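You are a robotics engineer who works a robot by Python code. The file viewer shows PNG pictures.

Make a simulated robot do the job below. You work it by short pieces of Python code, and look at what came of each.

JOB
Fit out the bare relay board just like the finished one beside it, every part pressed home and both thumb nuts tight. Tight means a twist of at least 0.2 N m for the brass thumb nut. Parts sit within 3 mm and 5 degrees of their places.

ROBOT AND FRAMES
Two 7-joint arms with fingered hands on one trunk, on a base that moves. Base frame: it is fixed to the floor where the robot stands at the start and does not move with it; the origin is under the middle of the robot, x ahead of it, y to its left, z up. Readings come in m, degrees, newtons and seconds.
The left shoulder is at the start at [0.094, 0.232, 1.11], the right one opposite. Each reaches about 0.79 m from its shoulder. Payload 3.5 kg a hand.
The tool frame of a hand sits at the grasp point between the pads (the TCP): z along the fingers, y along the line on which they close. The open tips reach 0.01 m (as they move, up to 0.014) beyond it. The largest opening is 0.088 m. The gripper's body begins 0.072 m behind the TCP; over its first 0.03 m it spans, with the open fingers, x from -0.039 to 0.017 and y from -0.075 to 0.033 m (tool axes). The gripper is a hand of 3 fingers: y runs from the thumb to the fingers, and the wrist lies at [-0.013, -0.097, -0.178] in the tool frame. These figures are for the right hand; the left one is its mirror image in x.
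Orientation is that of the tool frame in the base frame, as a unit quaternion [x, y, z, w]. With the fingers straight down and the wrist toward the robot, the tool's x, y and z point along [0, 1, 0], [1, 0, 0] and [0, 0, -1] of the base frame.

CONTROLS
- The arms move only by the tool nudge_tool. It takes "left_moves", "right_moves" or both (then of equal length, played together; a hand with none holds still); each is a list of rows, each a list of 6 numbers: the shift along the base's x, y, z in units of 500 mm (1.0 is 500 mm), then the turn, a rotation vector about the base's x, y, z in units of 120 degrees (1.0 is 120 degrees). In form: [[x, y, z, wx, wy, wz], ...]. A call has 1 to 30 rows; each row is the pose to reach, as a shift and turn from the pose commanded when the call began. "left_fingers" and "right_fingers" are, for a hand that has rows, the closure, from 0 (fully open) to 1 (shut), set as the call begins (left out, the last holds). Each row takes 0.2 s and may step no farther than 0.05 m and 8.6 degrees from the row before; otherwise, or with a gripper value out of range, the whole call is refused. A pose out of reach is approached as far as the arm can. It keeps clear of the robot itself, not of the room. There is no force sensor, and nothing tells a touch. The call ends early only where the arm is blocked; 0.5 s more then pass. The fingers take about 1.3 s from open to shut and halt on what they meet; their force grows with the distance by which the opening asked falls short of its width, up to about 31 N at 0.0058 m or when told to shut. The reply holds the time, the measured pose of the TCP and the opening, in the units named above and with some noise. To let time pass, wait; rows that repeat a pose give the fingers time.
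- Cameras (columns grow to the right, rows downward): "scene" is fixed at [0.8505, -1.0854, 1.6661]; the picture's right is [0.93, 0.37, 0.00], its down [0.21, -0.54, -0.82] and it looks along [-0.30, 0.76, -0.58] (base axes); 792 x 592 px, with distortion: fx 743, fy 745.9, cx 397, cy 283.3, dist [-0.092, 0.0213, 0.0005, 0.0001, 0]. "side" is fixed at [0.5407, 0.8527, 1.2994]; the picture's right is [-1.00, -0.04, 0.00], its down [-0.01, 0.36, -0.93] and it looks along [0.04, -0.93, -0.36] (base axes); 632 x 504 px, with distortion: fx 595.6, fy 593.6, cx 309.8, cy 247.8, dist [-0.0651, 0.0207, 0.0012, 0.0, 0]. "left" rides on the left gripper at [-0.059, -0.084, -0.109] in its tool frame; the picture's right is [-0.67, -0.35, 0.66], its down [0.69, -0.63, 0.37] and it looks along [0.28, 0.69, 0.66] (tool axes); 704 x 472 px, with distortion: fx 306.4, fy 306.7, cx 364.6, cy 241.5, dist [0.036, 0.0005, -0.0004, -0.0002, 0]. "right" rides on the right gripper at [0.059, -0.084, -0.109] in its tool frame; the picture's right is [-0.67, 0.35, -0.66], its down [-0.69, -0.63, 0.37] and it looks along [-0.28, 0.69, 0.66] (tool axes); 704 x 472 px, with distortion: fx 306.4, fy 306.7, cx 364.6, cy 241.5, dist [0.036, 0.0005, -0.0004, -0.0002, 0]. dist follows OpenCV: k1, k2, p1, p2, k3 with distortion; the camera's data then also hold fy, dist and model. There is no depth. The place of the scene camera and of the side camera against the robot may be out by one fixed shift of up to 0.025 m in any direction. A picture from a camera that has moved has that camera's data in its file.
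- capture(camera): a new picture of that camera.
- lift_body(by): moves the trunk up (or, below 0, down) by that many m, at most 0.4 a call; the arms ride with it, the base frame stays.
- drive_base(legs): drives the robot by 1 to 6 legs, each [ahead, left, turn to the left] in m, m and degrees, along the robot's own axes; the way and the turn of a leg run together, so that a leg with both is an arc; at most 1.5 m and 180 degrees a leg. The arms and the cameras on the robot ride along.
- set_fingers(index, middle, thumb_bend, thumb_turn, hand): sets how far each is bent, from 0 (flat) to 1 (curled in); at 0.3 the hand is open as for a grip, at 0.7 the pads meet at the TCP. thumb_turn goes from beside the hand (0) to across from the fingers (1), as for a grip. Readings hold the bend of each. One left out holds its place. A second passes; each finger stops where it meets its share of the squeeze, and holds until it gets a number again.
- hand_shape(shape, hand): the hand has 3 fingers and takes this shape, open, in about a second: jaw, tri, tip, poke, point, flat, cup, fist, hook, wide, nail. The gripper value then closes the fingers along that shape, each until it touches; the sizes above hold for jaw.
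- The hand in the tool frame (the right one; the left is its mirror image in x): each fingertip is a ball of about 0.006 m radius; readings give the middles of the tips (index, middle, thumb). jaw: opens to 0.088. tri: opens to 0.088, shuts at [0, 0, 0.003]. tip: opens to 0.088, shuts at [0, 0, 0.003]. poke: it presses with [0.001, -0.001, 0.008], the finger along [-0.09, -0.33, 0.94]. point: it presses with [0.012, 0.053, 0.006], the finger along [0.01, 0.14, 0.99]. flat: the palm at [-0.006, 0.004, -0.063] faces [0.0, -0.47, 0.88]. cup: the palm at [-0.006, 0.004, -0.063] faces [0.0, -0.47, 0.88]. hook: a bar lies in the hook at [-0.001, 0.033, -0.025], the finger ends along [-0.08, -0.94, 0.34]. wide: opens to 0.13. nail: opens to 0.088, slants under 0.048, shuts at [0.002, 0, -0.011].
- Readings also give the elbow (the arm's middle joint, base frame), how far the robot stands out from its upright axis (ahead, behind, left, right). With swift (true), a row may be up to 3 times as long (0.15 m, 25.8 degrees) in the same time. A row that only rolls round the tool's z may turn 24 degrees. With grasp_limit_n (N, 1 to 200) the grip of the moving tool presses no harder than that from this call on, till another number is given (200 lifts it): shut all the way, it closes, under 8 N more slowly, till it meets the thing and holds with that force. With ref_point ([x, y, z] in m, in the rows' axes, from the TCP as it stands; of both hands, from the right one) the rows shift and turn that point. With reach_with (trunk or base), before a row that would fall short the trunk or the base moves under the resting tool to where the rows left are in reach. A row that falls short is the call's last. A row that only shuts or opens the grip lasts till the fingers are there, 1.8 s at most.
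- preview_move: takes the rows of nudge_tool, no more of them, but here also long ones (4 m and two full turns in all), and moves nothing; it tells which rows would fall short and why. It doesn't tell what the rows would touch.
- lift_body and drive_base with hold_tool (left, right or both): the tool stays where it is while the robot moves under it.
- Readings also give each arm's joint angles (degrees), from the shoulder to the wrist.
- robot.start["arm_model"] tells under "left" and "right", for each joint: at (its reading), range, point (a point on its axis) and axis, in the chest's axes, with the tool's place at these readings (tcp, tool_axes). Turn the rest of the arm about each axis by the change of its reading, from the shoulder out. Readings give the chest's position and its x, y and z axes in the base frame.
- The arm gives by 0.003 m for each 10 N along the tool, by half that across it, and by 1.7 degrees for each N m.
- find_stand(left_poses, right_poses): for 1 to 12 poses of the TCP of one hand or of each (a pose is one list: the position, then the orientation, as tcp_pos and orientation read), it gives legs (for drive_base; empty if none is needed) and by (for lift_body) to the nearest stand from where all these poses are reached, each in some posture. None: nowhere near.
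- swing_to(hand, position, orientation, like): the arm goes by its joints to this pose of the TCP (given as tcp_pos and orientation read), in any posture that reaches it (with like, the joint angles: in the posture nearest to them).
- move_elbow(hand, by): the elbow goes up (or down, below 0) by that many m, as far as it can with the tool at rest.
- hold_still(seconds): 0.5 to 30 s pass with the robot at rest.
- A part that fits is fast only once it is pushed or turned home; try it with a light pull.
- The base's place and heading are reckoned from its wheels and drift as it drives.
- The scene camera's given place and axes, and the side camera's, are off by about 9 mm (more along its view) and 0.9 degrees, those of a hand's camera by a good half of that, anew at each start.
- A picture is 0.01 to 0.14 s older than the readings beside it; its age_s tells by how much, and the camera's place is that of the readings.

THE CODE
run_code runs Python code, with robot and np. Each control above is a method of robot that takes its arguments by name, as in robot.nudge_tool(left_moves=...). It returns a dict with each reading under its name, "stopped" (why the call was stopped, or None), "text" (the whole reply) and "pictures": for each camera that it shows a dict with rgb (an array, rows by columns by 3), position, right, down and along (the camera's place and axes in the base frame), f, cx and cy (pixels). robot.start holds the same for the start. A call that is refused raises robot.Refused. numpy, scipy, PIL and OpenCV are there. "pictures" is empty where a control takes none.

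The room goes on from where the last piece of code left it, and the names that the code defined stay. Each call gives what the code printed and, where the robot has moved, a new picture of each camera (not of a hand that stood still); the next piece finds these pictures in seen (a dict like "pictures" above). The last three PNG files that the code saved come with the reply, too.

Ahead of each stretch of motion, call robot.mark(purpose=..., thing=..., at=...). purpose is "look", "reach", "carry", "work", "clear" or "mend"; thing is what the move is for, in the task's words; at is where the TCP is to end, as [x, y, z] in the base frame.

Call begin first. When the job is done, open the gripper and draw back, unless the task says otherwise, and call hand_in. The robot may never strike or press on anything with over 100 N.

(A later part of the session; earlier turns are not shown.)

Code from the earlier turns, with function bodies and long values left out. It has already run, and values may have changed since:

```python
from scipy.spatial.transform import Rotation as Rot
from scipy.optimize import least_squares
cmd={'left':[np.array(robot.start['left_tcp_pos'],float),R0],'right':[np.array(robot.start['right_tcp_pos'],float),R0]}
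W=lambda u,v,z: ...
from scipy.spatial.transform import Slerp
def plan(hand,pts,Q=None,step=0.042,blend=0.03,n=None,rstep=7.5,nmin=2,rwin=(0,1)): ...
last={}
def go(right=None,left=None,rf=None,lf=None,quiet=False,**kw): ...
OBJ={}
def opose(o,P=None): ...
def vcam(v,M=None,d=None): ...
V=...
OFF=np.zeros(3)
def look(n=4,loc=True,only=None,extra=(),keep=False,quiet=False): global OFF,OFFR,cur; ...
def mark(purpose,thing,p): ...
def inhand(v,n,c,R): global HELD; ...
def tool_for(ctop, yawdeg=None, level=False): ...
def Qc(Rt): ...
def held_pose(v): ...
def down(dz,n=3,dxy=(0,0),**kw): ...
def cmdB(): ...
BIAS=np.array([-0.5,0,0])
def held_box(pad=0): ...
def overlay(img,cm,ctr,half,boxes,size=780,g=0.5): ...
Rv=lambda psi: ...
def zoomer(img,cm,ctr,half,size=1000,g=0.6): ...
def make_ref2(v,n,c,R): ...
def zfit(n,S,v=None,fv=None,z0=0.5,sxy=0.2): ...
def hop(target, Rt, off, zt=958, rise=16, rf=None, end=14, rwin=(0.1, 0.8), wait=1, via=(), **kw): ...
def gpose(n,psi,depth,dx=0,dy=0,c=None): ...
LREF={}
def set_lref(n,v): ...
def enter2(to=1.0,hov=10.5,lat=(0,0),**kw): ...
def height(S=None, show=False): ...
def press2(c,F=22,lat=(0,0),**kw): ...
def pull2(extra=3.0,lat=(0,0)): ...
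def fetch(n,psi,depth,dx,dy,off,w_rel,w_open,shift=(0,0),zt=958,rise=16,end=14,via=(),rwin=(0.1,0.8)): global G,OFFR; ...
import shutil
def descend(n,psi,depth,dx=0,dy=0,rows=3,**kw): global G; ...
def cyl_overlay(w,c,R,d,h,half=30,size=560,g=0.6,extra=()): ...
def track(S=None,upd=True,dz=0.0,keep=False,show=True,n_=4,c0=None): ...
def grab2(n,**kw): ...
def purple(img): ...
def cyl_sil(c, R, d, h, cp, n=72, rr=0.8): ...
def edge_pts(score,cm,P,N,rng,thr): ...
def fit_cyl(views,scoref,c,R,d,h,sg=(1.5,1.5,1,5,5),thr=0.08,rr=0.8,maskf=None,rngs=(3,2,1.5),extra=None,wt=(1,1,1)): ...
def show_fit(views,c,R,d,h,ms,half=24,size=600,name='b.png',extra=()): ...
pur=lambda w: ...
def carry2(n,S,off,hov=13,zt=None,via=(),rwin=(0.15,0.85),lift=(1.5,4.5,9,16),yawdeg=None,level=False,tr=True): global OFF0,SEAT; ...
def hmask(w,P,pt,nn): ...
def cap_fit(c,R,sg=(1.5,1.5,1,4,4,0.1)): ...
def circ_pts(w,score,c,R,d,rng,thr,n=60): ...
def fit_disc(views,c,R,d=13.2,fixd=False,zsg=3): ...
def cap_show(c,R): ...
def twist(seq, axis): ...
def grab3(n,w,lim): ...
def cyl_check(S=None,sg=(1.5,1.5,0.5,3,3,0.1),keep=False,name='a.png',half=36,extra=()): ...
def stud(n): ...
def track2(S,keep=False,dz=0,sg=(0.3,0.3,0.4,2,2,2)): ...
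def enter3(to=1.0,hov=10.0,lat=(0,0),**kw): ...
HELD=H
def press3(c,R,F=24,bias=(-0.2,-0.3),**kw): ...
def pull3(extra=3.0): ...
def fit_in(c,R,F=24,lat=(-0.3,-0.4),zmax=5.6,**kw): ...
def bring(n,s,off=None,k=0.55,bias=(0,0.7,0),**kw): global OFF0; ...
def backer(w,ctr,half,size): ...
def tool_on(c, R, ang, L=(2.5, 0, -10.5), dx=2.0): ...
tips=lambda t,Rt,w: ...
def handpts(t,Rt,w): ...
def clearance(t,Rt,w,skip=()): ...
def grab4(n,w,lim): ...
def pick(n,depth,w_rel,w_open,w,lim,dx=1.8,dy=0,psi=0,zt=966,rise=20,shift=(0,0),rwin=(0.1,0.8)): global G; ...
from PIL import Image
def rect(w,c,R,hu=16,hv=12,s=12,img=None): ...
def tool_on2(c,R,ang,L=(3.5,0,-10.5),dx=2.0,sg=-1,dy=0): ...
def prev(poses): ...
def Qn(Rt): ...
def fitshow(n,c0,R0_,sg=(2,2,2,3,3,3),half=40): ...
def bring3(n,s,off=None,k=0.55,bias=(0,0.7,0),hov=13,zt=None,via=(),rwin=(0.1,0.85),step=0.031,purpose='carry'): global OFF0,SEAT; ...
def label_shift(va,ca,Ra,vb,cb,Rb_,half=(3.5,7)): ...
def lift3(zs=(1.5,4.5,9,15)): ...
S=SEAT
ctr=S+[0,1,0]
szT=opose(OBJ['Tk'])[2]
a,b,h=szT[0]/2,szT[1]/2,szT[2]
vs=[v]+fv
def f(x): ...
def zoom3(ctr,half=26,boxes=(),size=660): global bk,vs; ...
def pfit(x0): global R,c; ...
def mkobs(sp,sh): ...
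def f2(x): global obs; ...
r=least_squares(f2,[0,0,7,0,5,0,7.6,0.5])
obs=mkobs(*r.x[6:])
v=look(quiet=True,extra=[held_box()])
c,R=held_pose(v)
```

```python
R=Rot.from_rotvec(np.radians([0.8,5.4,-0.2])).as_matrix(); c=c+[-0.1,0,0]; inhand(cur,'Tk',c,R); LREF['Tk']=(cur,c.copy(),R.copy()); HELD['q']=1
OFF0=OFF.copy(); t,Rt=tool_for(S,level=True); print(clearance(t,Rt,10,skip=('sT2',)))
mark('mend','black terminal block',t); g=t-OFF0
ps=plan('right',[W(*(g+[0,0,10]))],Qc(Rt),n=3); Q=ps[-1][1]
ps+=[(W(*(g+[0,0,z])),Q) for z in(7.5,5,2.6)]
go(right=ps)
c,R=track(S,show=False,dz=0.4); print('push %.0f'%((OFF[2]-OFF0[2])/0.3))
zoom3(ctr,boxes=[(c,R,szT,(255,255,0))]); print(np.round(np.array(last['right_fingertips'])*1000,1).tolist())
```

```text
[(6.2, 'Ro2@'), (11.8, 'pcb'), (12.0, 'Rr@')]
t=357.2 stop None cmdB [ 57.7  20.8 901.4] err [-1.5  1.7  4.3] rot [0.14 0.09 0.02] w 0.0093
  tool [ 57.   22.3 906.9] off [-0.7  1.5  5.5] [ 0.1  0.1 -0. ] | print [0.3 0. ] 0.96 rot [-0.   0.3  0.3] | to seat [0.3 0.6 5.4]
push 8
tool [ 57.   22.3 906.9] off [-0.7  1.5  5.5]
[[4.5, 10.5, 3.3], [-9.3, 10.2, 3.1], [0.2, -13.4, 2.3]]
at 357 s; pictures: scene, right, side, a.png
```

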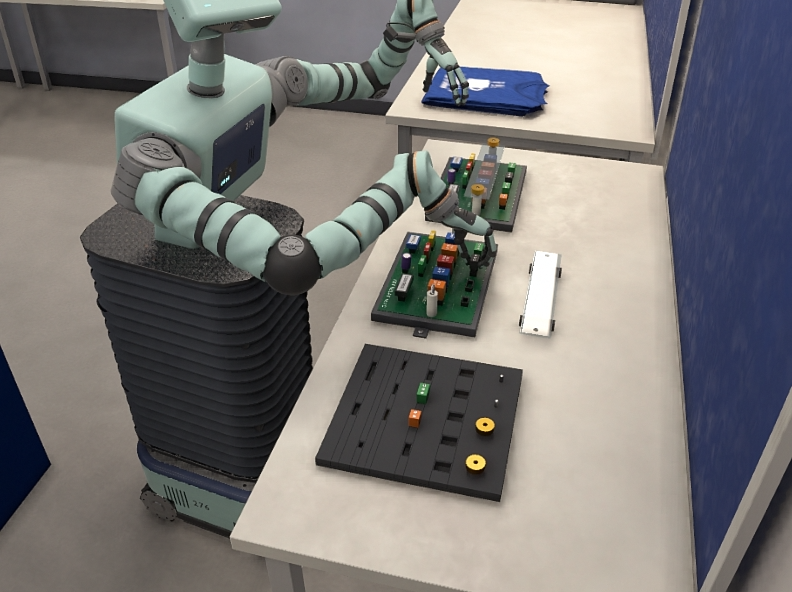

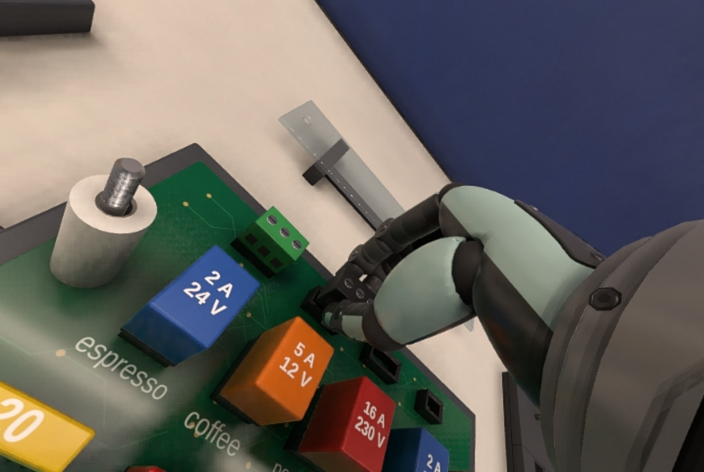

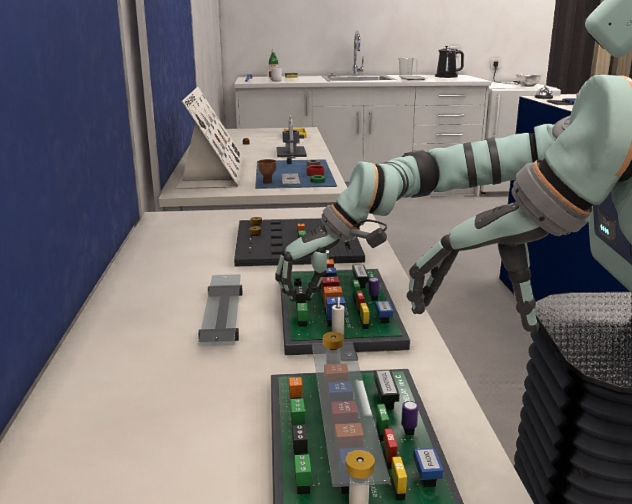

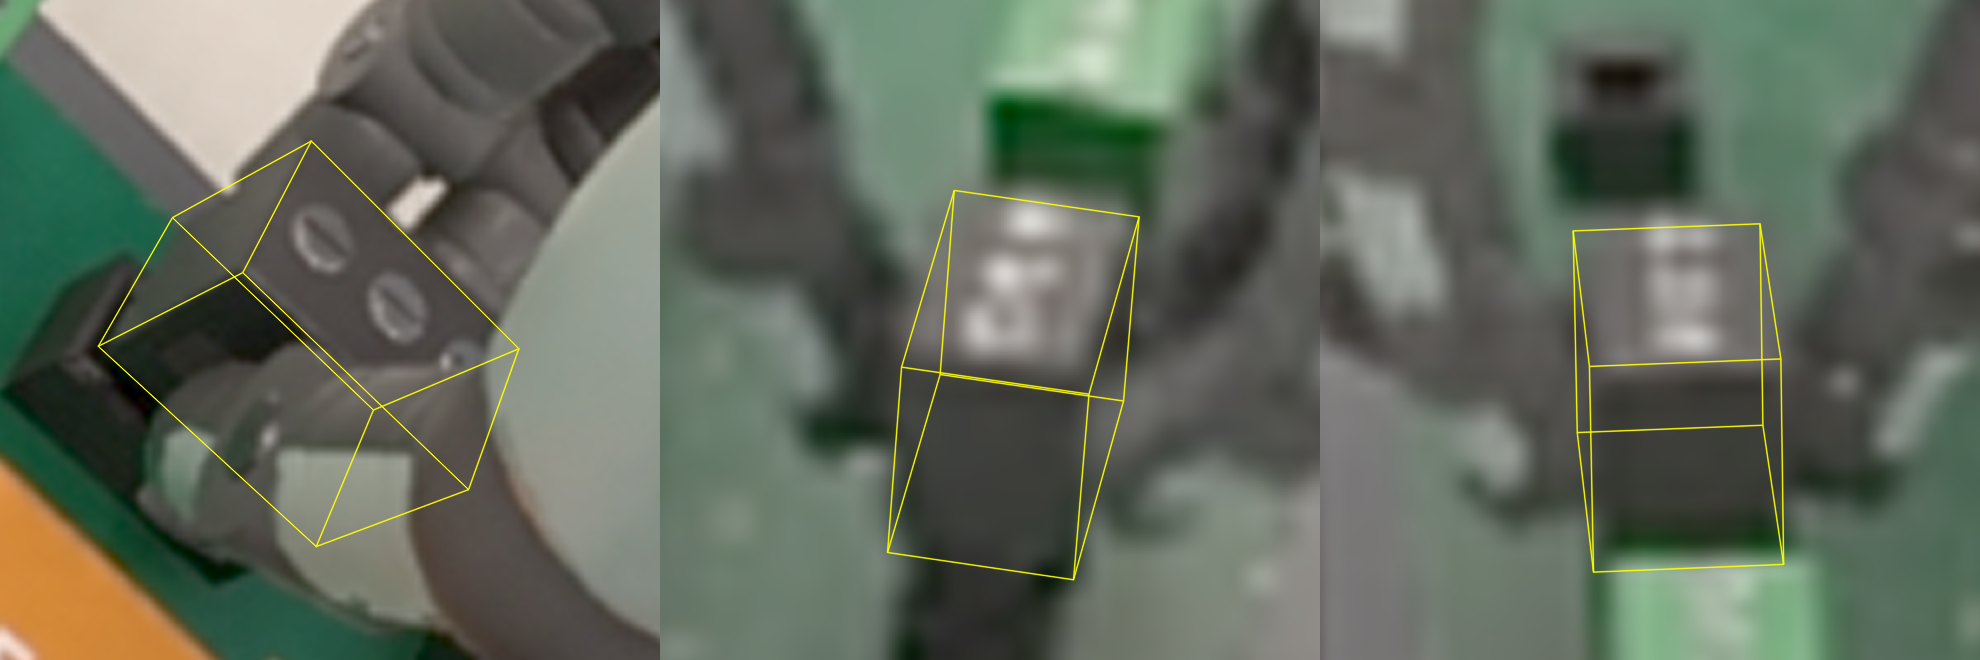

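```python
down(4.0,3,dxy=(-0.2,-0.6))
z0=HELD['c'].copy(); c,R=height(S); print('in hand change',(HELD['c']-z0).round(1))
zoom3(ctr,boxes=[(c,R,szT,(255,255,0))]); print(np.round(np.array(last['right_fingertips'])*1000,1).tolist())
```

```text
t=358.3 stop None cmdB [ 57.5  20.2 897.4] err [-0.5  3.3  6.1] rot [0.3  0.08 0.03] w 0.0099
  tool [ 56.4  22.6 904.5] off [-1.1  2.4  7.1] [0.2 0.1 0. ] | print [0.8 1.6] 0.83 rot [0.1 0.3 0.4] 
   along sight -> to seat [1.2 2.  2.3] push 13 N in hand [ 0.1  0.8 -5.7]
in hand change [1.2 1.5 0.9]
tool [ 56.4  22.6 904.5] off [-1.2  2.4  7.1]
[[5.9, 9.5, 3.3], [-9.3, 10.2, 3.1], [0.1, -12.5, 2.1]]
at 358 s; pictures: scene, side, a.png
```

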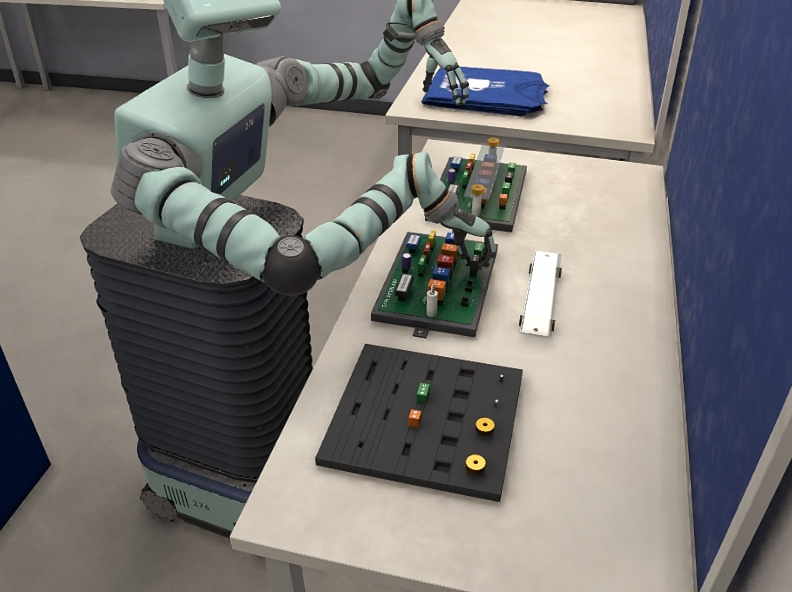

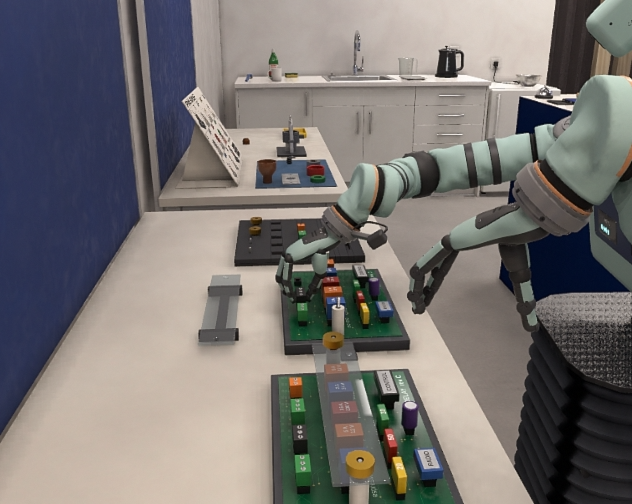

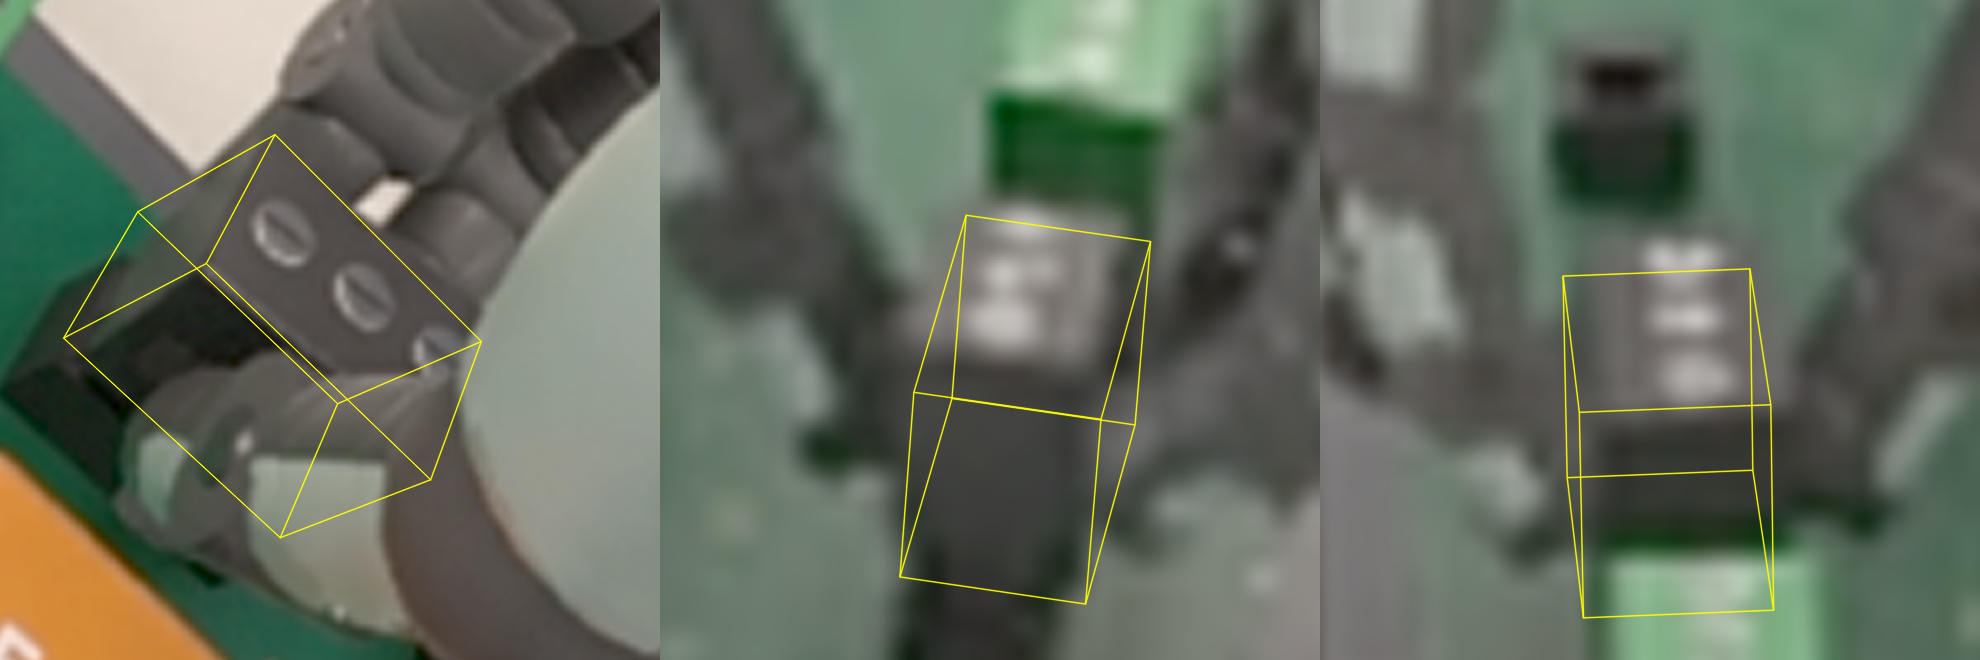

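```python
zoom3(ctr); Image.fromarray(zoomer(vs[0]['rgb'],vcam(vs[0]),ctr-[0,0,8],22,900,0.4)[0]).save('b.png')
# earlier views of the empty sockets
ims=[]
for w in V[::-1]:
    if w['cam']=='right' and np.linalg.norm(w['t']-[56,71,916])<6: 
        for s_ in('sT2','sT1','sT0'):
            ims.append(overlay(w['rgb'],vcam(w),opose(OBJ[s_])[0],20,[(*opose(OBJ[s_]),(0,255,255))],size=600,g=0.4)[1])
        break
Image.fromarray(np.hstack(ims)).save('c.png'); print([(s_,opose(OBJ[s_])[0].round(2),opose(OBJ[s_])[2].round(1)) for s_ in('sT0','sT1','sT2','sT3')],S,BIAS)
```

```text
tool [ 56.4  22.6 904.5] off [-1.2  2.4  7.1]
[('sT0', array([ 55.88, -75.33, 890.  ]), array([12.4, 17.3,  8.9])), ('sT1', array([ 55.77, -27.34, 890.  ]), array([12.4, 25.7,  8.9])), ('sT2', array([ 55.68,  20.74, 890.  ]), array([12.4, 25.7,  8.9])), ('sT3', array([ 55.54,  68.65, 890.  ]), array([12.4, 25.7,  8.9]))] [ 55.4321  20.7389 907.9479] [-0.5  0.   0. ]
at 358 s; pictures: a.png, b.png, c.png
```

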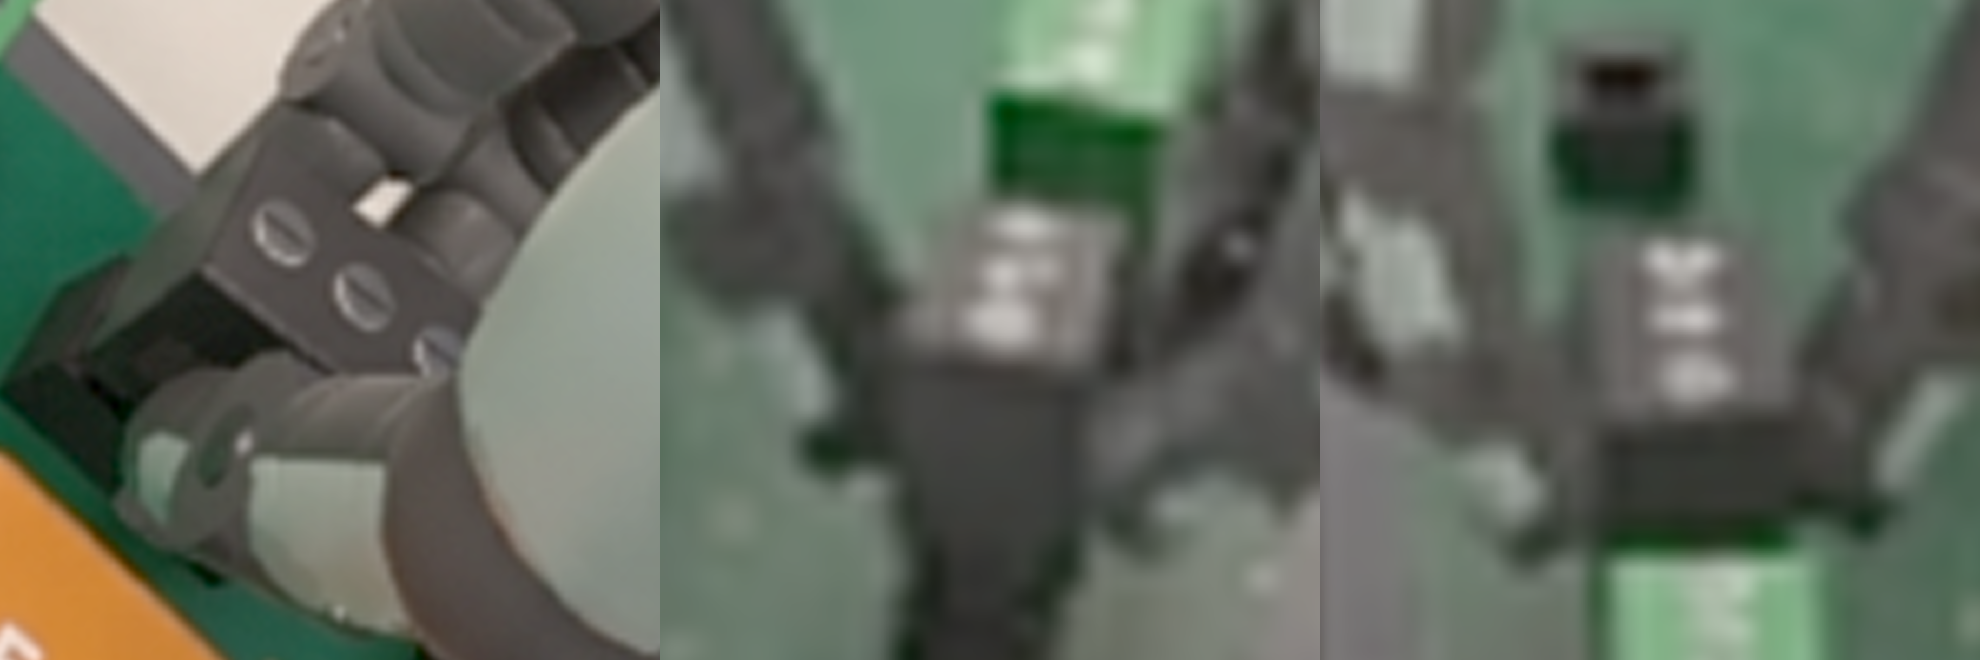

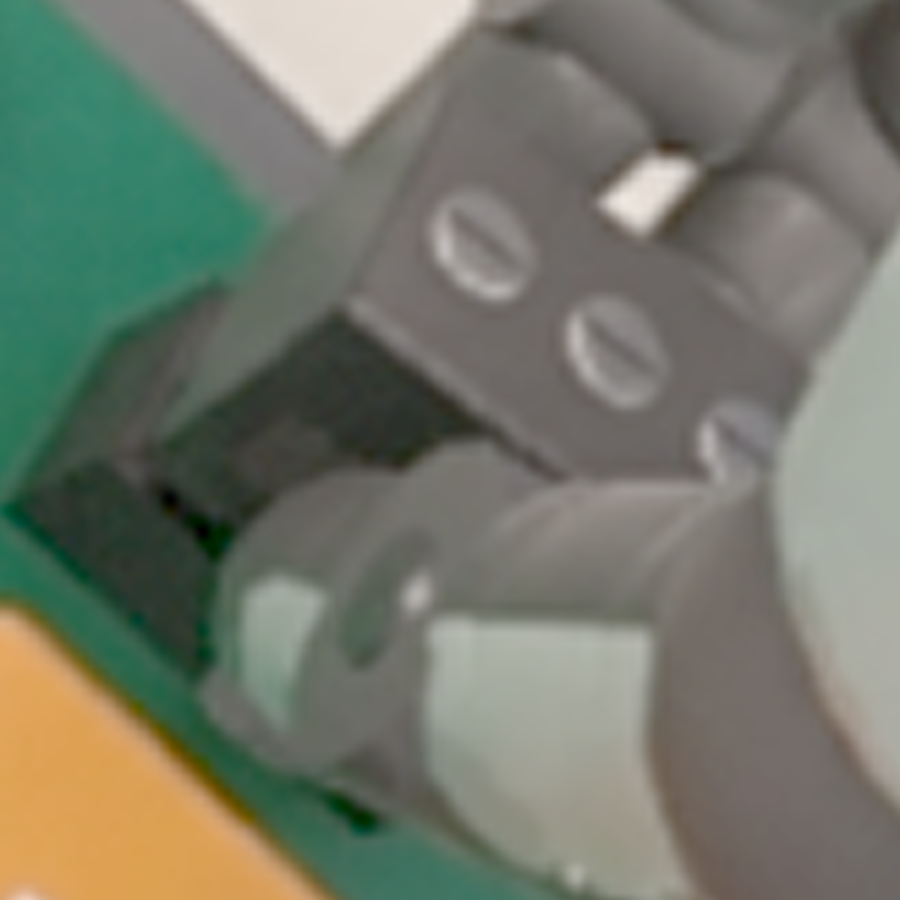

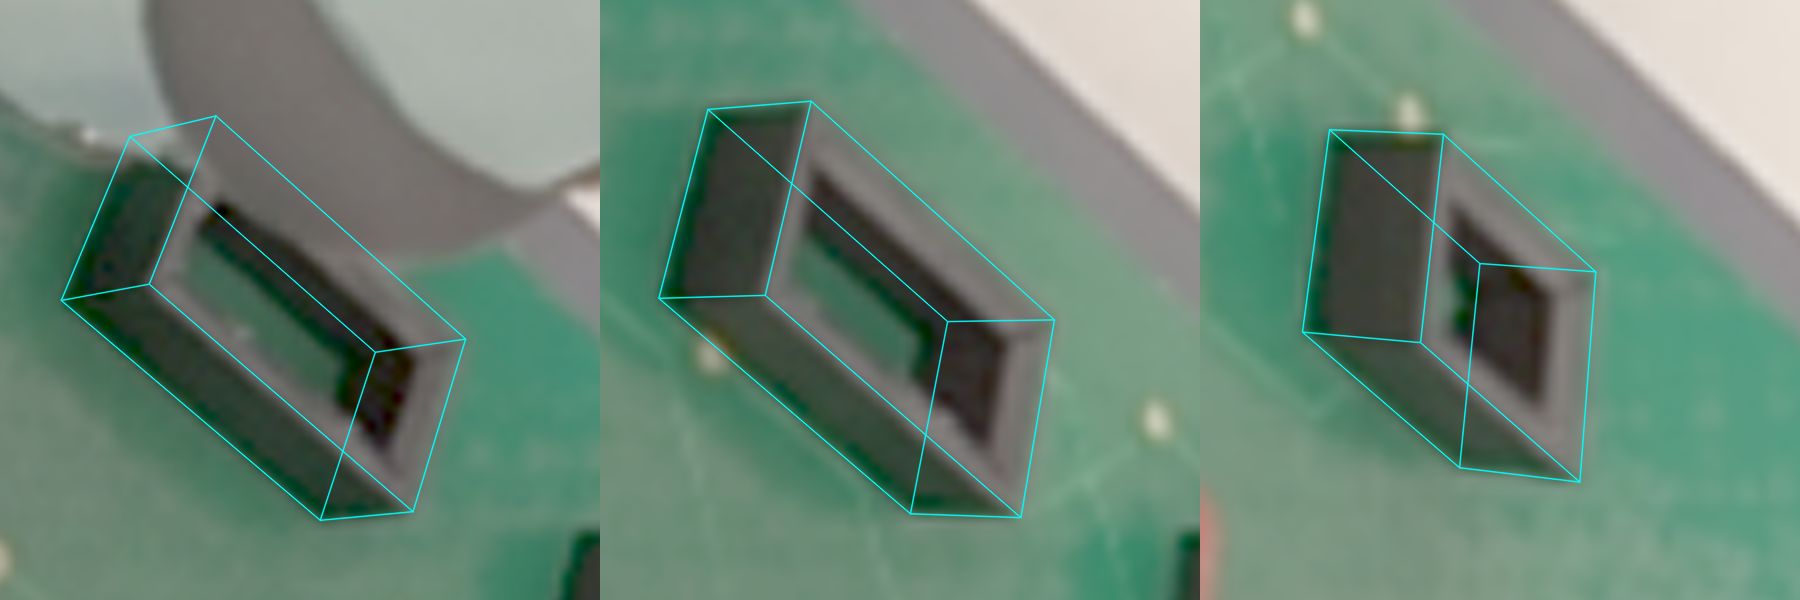

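```python
sp,sh=8.15,1.0
obs=[(0,(-a,b,0),(203,267),1),(0,(a,b,0),(273,122),.4),(0,(-a,b,-h),(85,355),1),(0,(0,sp,sh),(284,233),1),(0,(0,0,sh),(365,298),1),(0,(0,-sp,sh),(441,353),.5),
(1,(0,sp,sh),(365,222),1.5),(1,(0,0,sh),(355,270),1.5),(1,(0,-sp,sh),(342,320),1.5),(1,(-a,-b,0),(245,350),1.5),(1,(a,-b,0),(428,372),1.5),(2,(0,-sp,sh),(360,260),1.5),(2,(0,0,sh),(366,317),1.5),(2,(0,sp,sh),(375,375),1.5),(2,(a,b,0),(278,420),1.5),(2,(-a,b,0),(470,410),1.5)]
pfit([0,2,4,-7,0,0])
for sg_ in(-1,1): print('plug corner',sg_,(c+R@[0,10.4*sg_,-25.7]-[*S[:2],890]).round(1))
```

```text
[-0.1  2.7  4.3 -7.4 -2.1  0.7] [-1.1  0.5 -0.2  0.8 -1.   0.2  0.1 -0.4  0.2 -0.2  0.4  0.6  0.7  0.5  0.4  0.4  0.2  0.1 -0.2 -0.1  0.1 -0.2 -0.4 -0.6 -0.3 -0.7 -0.5 -0.8 -0.2 -1.  -0.2
 -0.3]
plug end [  0.9  -0.6 886.8] [ 0.8 -0.2 -7.8]
plug corner -1 [  1.  -10.9  -1.9]
plug corner 1 [ 0.8  9.7 -4.6]
at 358 s; pictures: a.png
```

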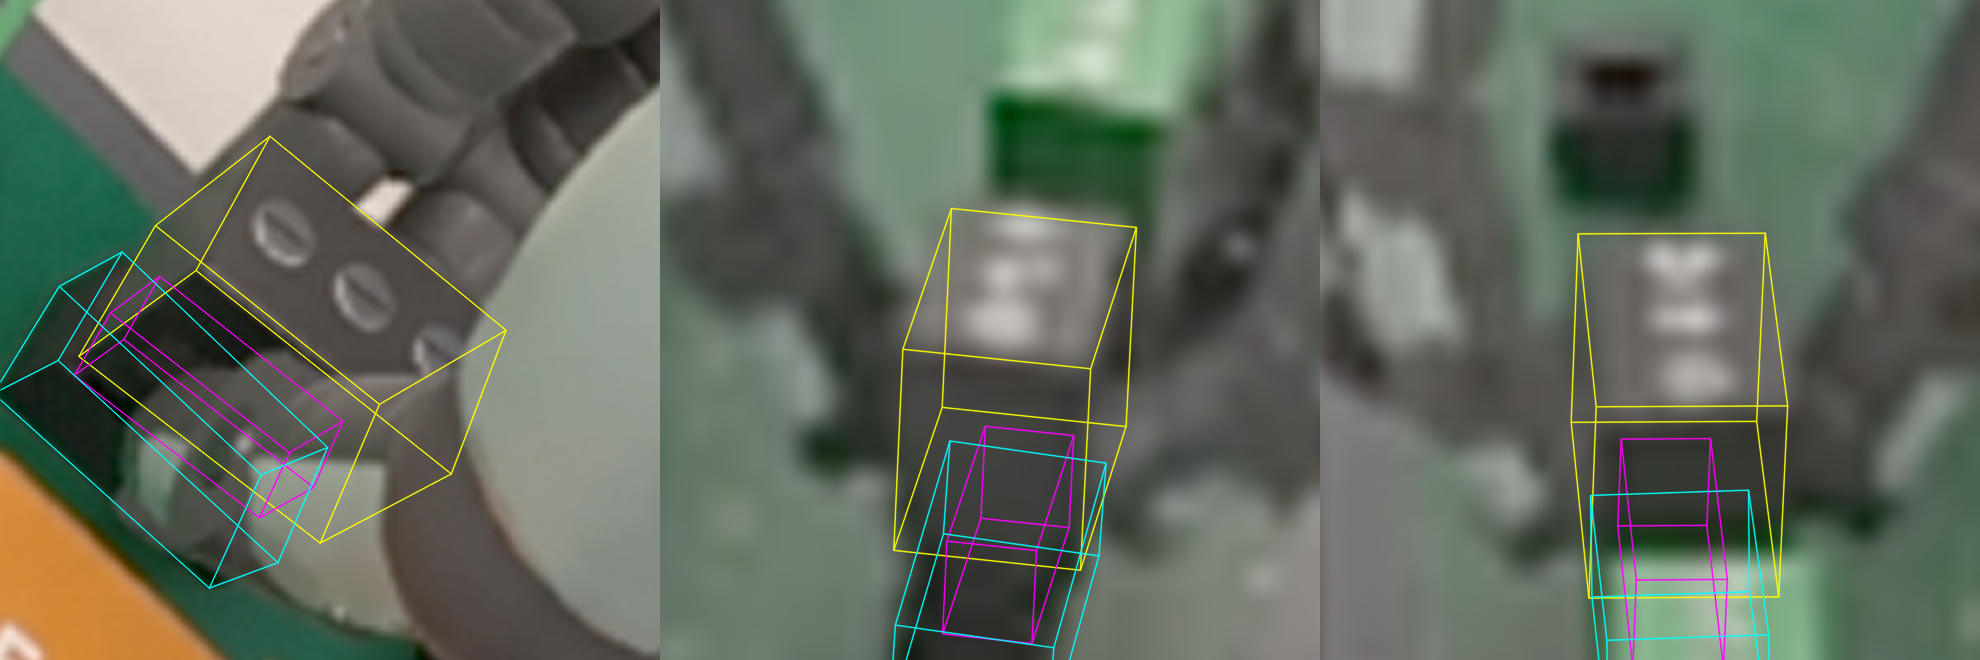

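```python
R=Rot.from_rotvec(np.radians([-6.6,-1.3,0.5])).as_matrix(); inhand(cur,'Tk',c,R); LREF['Tk']=(cur,c.copy(),R.copy())
t,Rt=tool_for(S+[0,0.7,5.2],level=True); print(t,clearance(t,Rt,10,skip=('sT2',)))
mark('mend','black terminal block',t); g=t-OFF0; p=cmdB(); Q0=cmd['right'][1]; sl=Slerp([0,1],Rot.from_quat([Q0.as_quat(),Qc(Rt).as_quat()]))
print((g-p).round(1))
ps=[(W(*(p+(g-p)*[fl,fl,fz])),sl(fl)) for fl,fz in((0.05,0.5),(0.35,0.85),(0.75,1.0),(1,1))]
go(right=ps)
c,R=track(S,show=False); print('push %.0f'%((OFF[2]-OFF0[2])/0.3))
zoom3(ctr,boxes=[(c,R,szT,(255,255,0))]); print(np.round(np.array(last['right_fingertips'])*1000,1).tolist())
```

```text
[ 56.2405  21.4997 905.306 ] [(8.8, 'Ro2@'), (12.0, 'Rr@'), (15.3, 'pcb')]
[-0.6  0.4  4.9]
t=359.6 stop None cmdB [ 56.9  20.6 902.2] err [-1.5  0.8  2.6] rot [-0.05 -0.24 -0.09] w 0.0097
  tool [ 56.5  20.8 905.9] off [-0.5  0.3  3.7] [-0.  -0.2 -0.1] | print [-0.7 -0.6] 0.91 rot [-0.2 -0.3  0.1] | to seat [-0.5 -0.5  5.8]
push 2
tool [ 56.5  20.9 906. ] off [-0.5  0.3  3.7]
[[5.1, 10.0, 3.1], [-9.3, 10.2, 3.1], [0.1, -12.5, 2.1]]
at 360 s; pictures: scene, right, side, a.png
```

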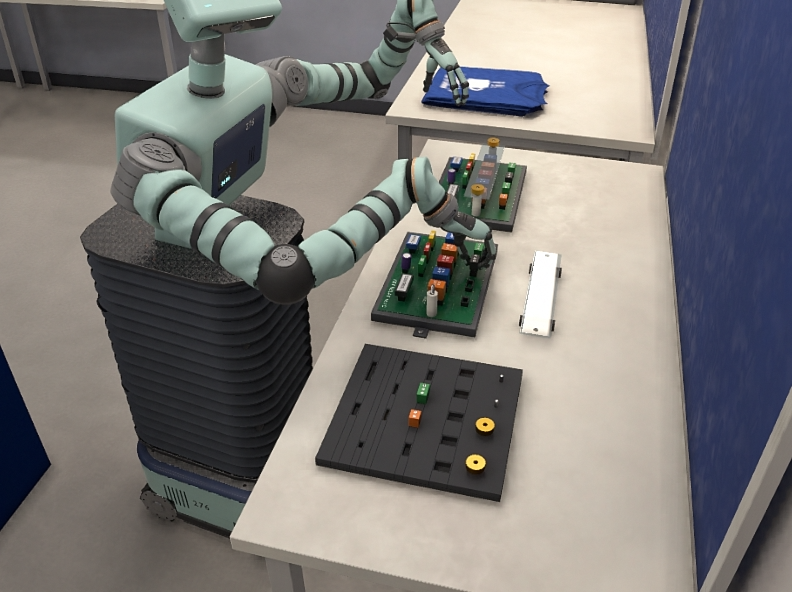

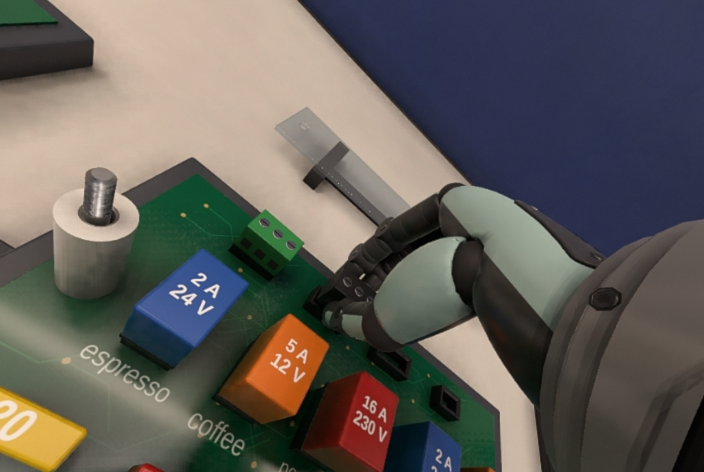

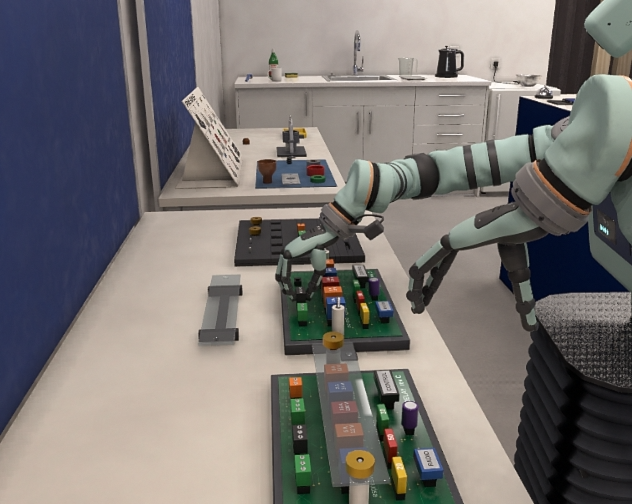

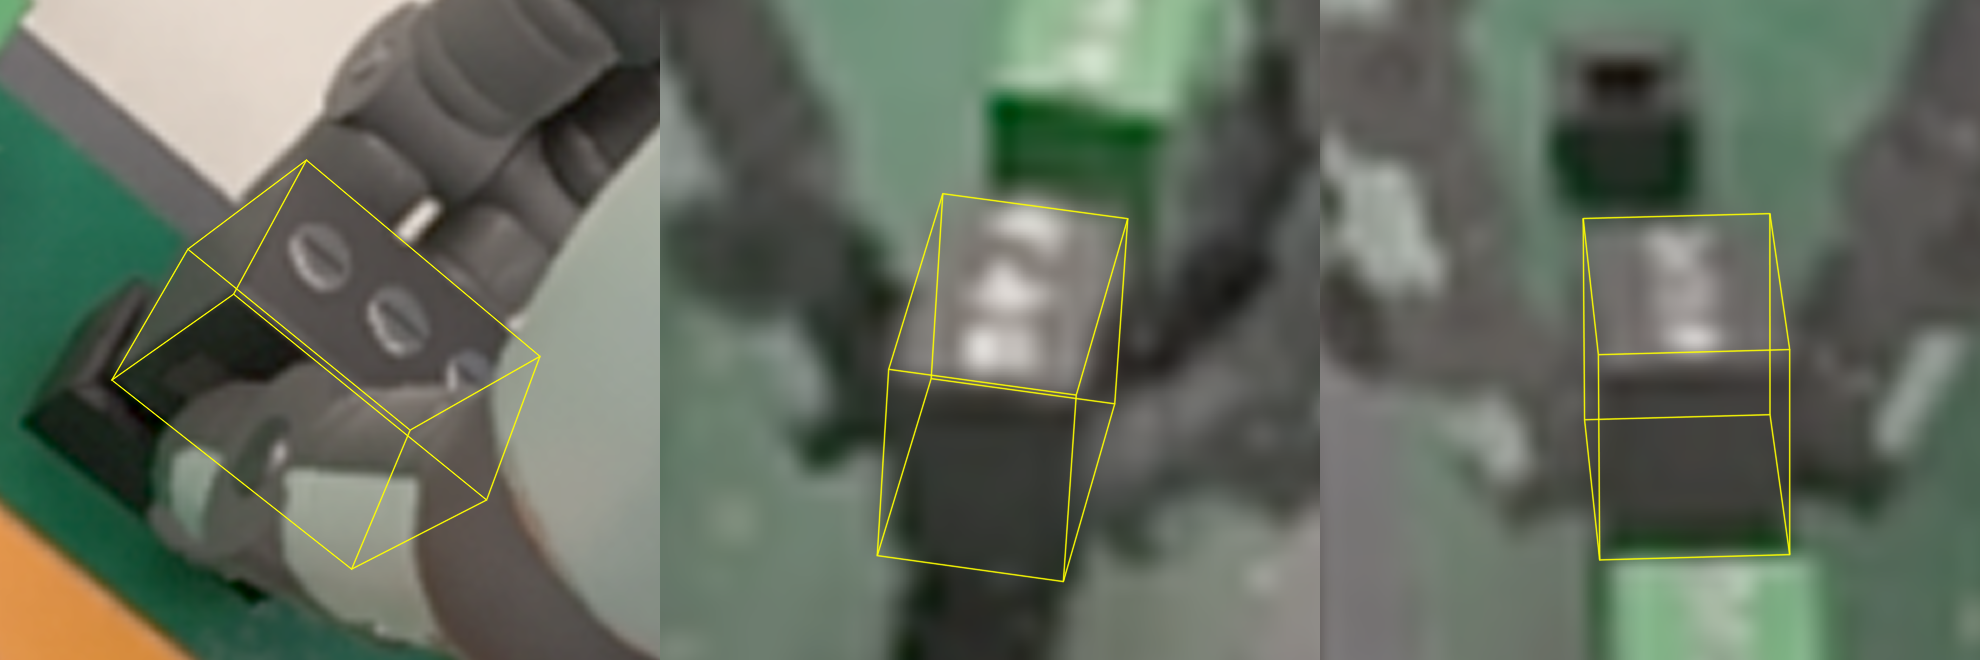

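```python
c=c+[0.4,-0.2,-0.7]; inhand(cur,'Tk',c,R); LREF['Tk']=(cur,c.copy(),R.copy()); print(HELD['c'].round(1))
go(right=twist([(0,0.1,0.9,-0.3),(1.2,0.1,1.0,-1.5),(-1.0,0.1,1.0,-3.0),(0,0.1,0.9,-4.6)],S))
c,R=track(S,show=False); print('push %.0f'%((OFF[2]-OFF0[2])/0.3))
zoom3(ctr,boxes=[(c,R,szT,(255,255,0))]); print(np.round(np.array(last['right_fingertips'])*1000,1).tolist())
```

```text
[-0.1 -0.6 -7.2]
t=360.9 stop None cmdB [ 57.   21.5 897.6] err [-1.7  1.8  5.7] rot [-0.21 -0.22 -0.26] w 0.0104
  tool [ 56.7  22.6 904.1] off [-0.4  1.2  6.4] [-0.3 -0.2 -0.3] | print [0.3 0.1] 0.87 rot [-0.5 -0.3 -0.1] | to seat [0.4 1.2 3.2]
push 11
tool [ 56.7  22.6 904.1] off [-0.4  1.2  6.4]
[[5.1, 10.0, 3.1], [-9.3, 10.2, 3.1], [-1.5, -11.7, 1.2]]
at 361 s; pictures: scene, side, a.png
```

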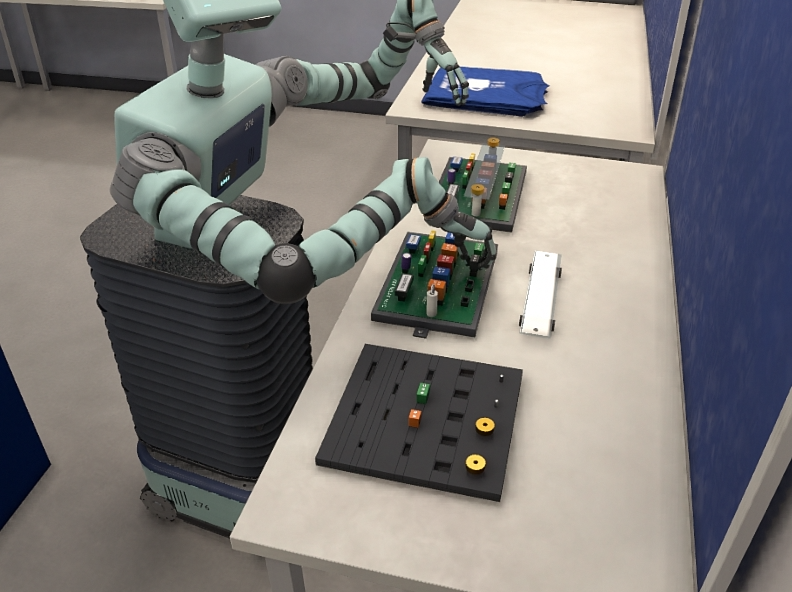

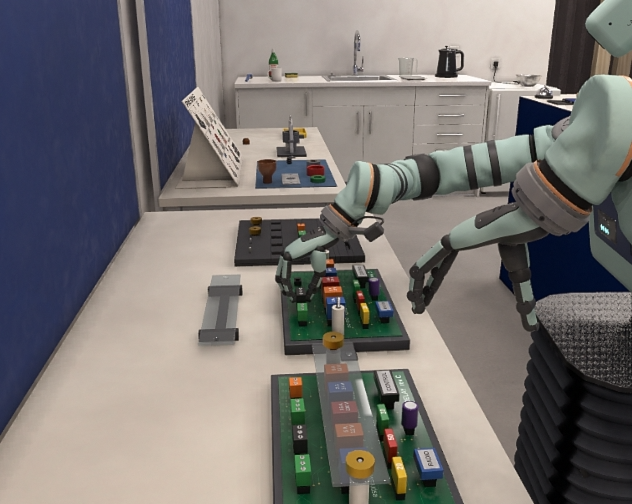

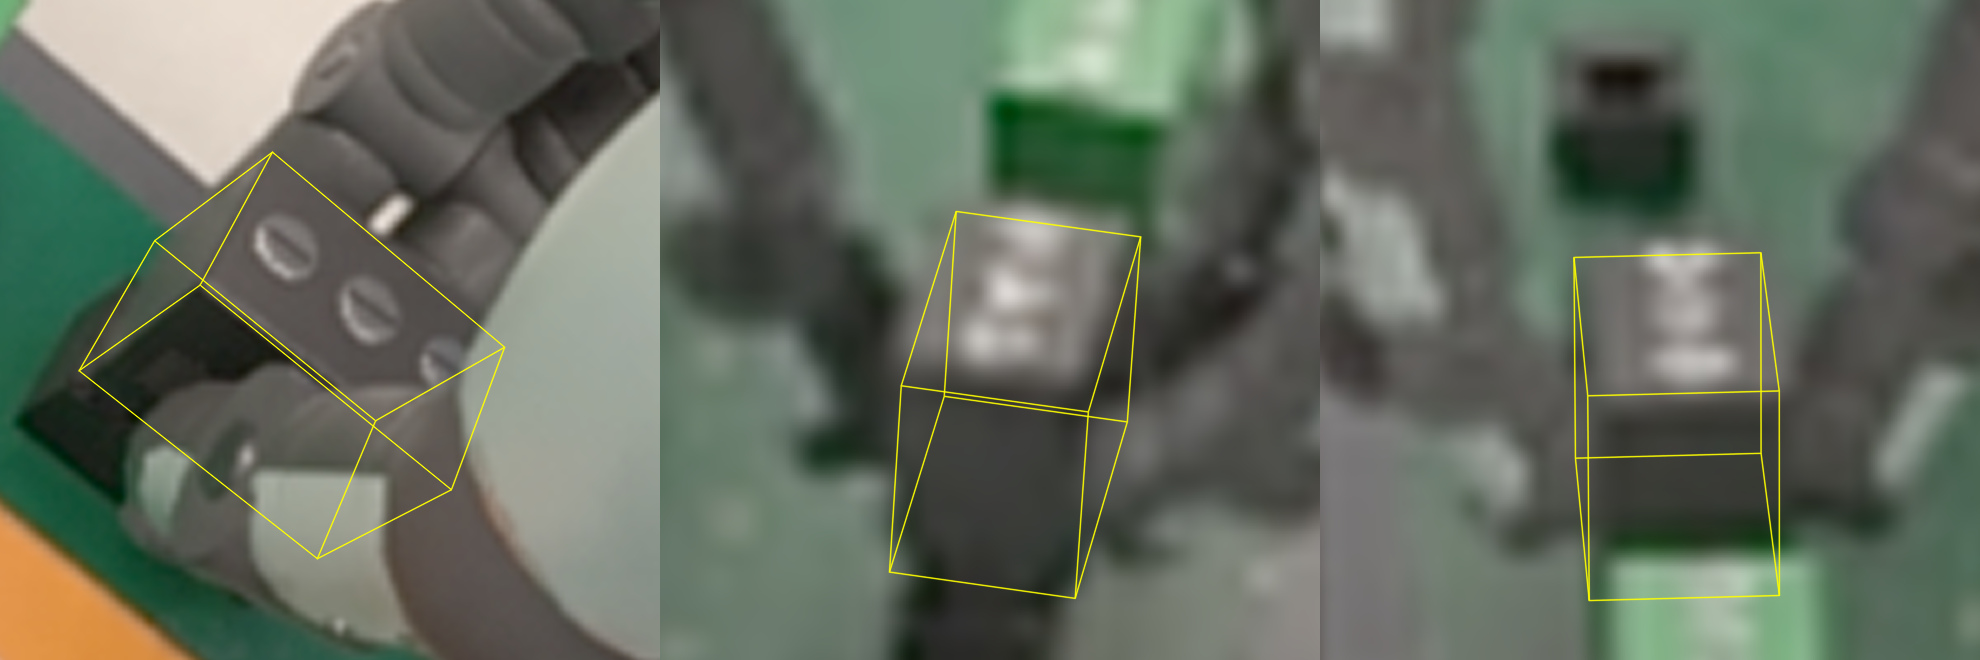

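```python
down(5.0,3,dxy=(0.1,-1.0))
c,R=track(S,show=False,dz=0.6); print('push %.0f'%((OFF[2]-OFF0[2])/0.3))
zoom3(ctr,boxes=[(S,np.eye(3),szT,(255,255,0))]); print(np.round(np.array(last['right_fingertips'])*1000,1).tolist())
```

```text
t=362.0 stop None cmdB [ 57.1  20.5 892.6] err [-2.   0.6  5.8] rot [-0.22 -0.38 -0.26] w 0.0091
  tool [ 56.7  21.9 899.8] off [-0.5  1.4  7.1] [-0.2 -0.3 -0.3] | print [-0.1 -0.3] 0.95 rot [-0.4 -0.4 -0.1] | to seat [ 0.2  0.1 -0.5]
push 14
tool [ 56.7  21.9 899.8] off [-0.5  1.4  7.2]
[[5.1, 10.0, 3.1], [-9.3, 10.2, 3.1], [-0.4, -12.2, 1.9]]
at 362 s; pictures: scene, right, side, a.png
```

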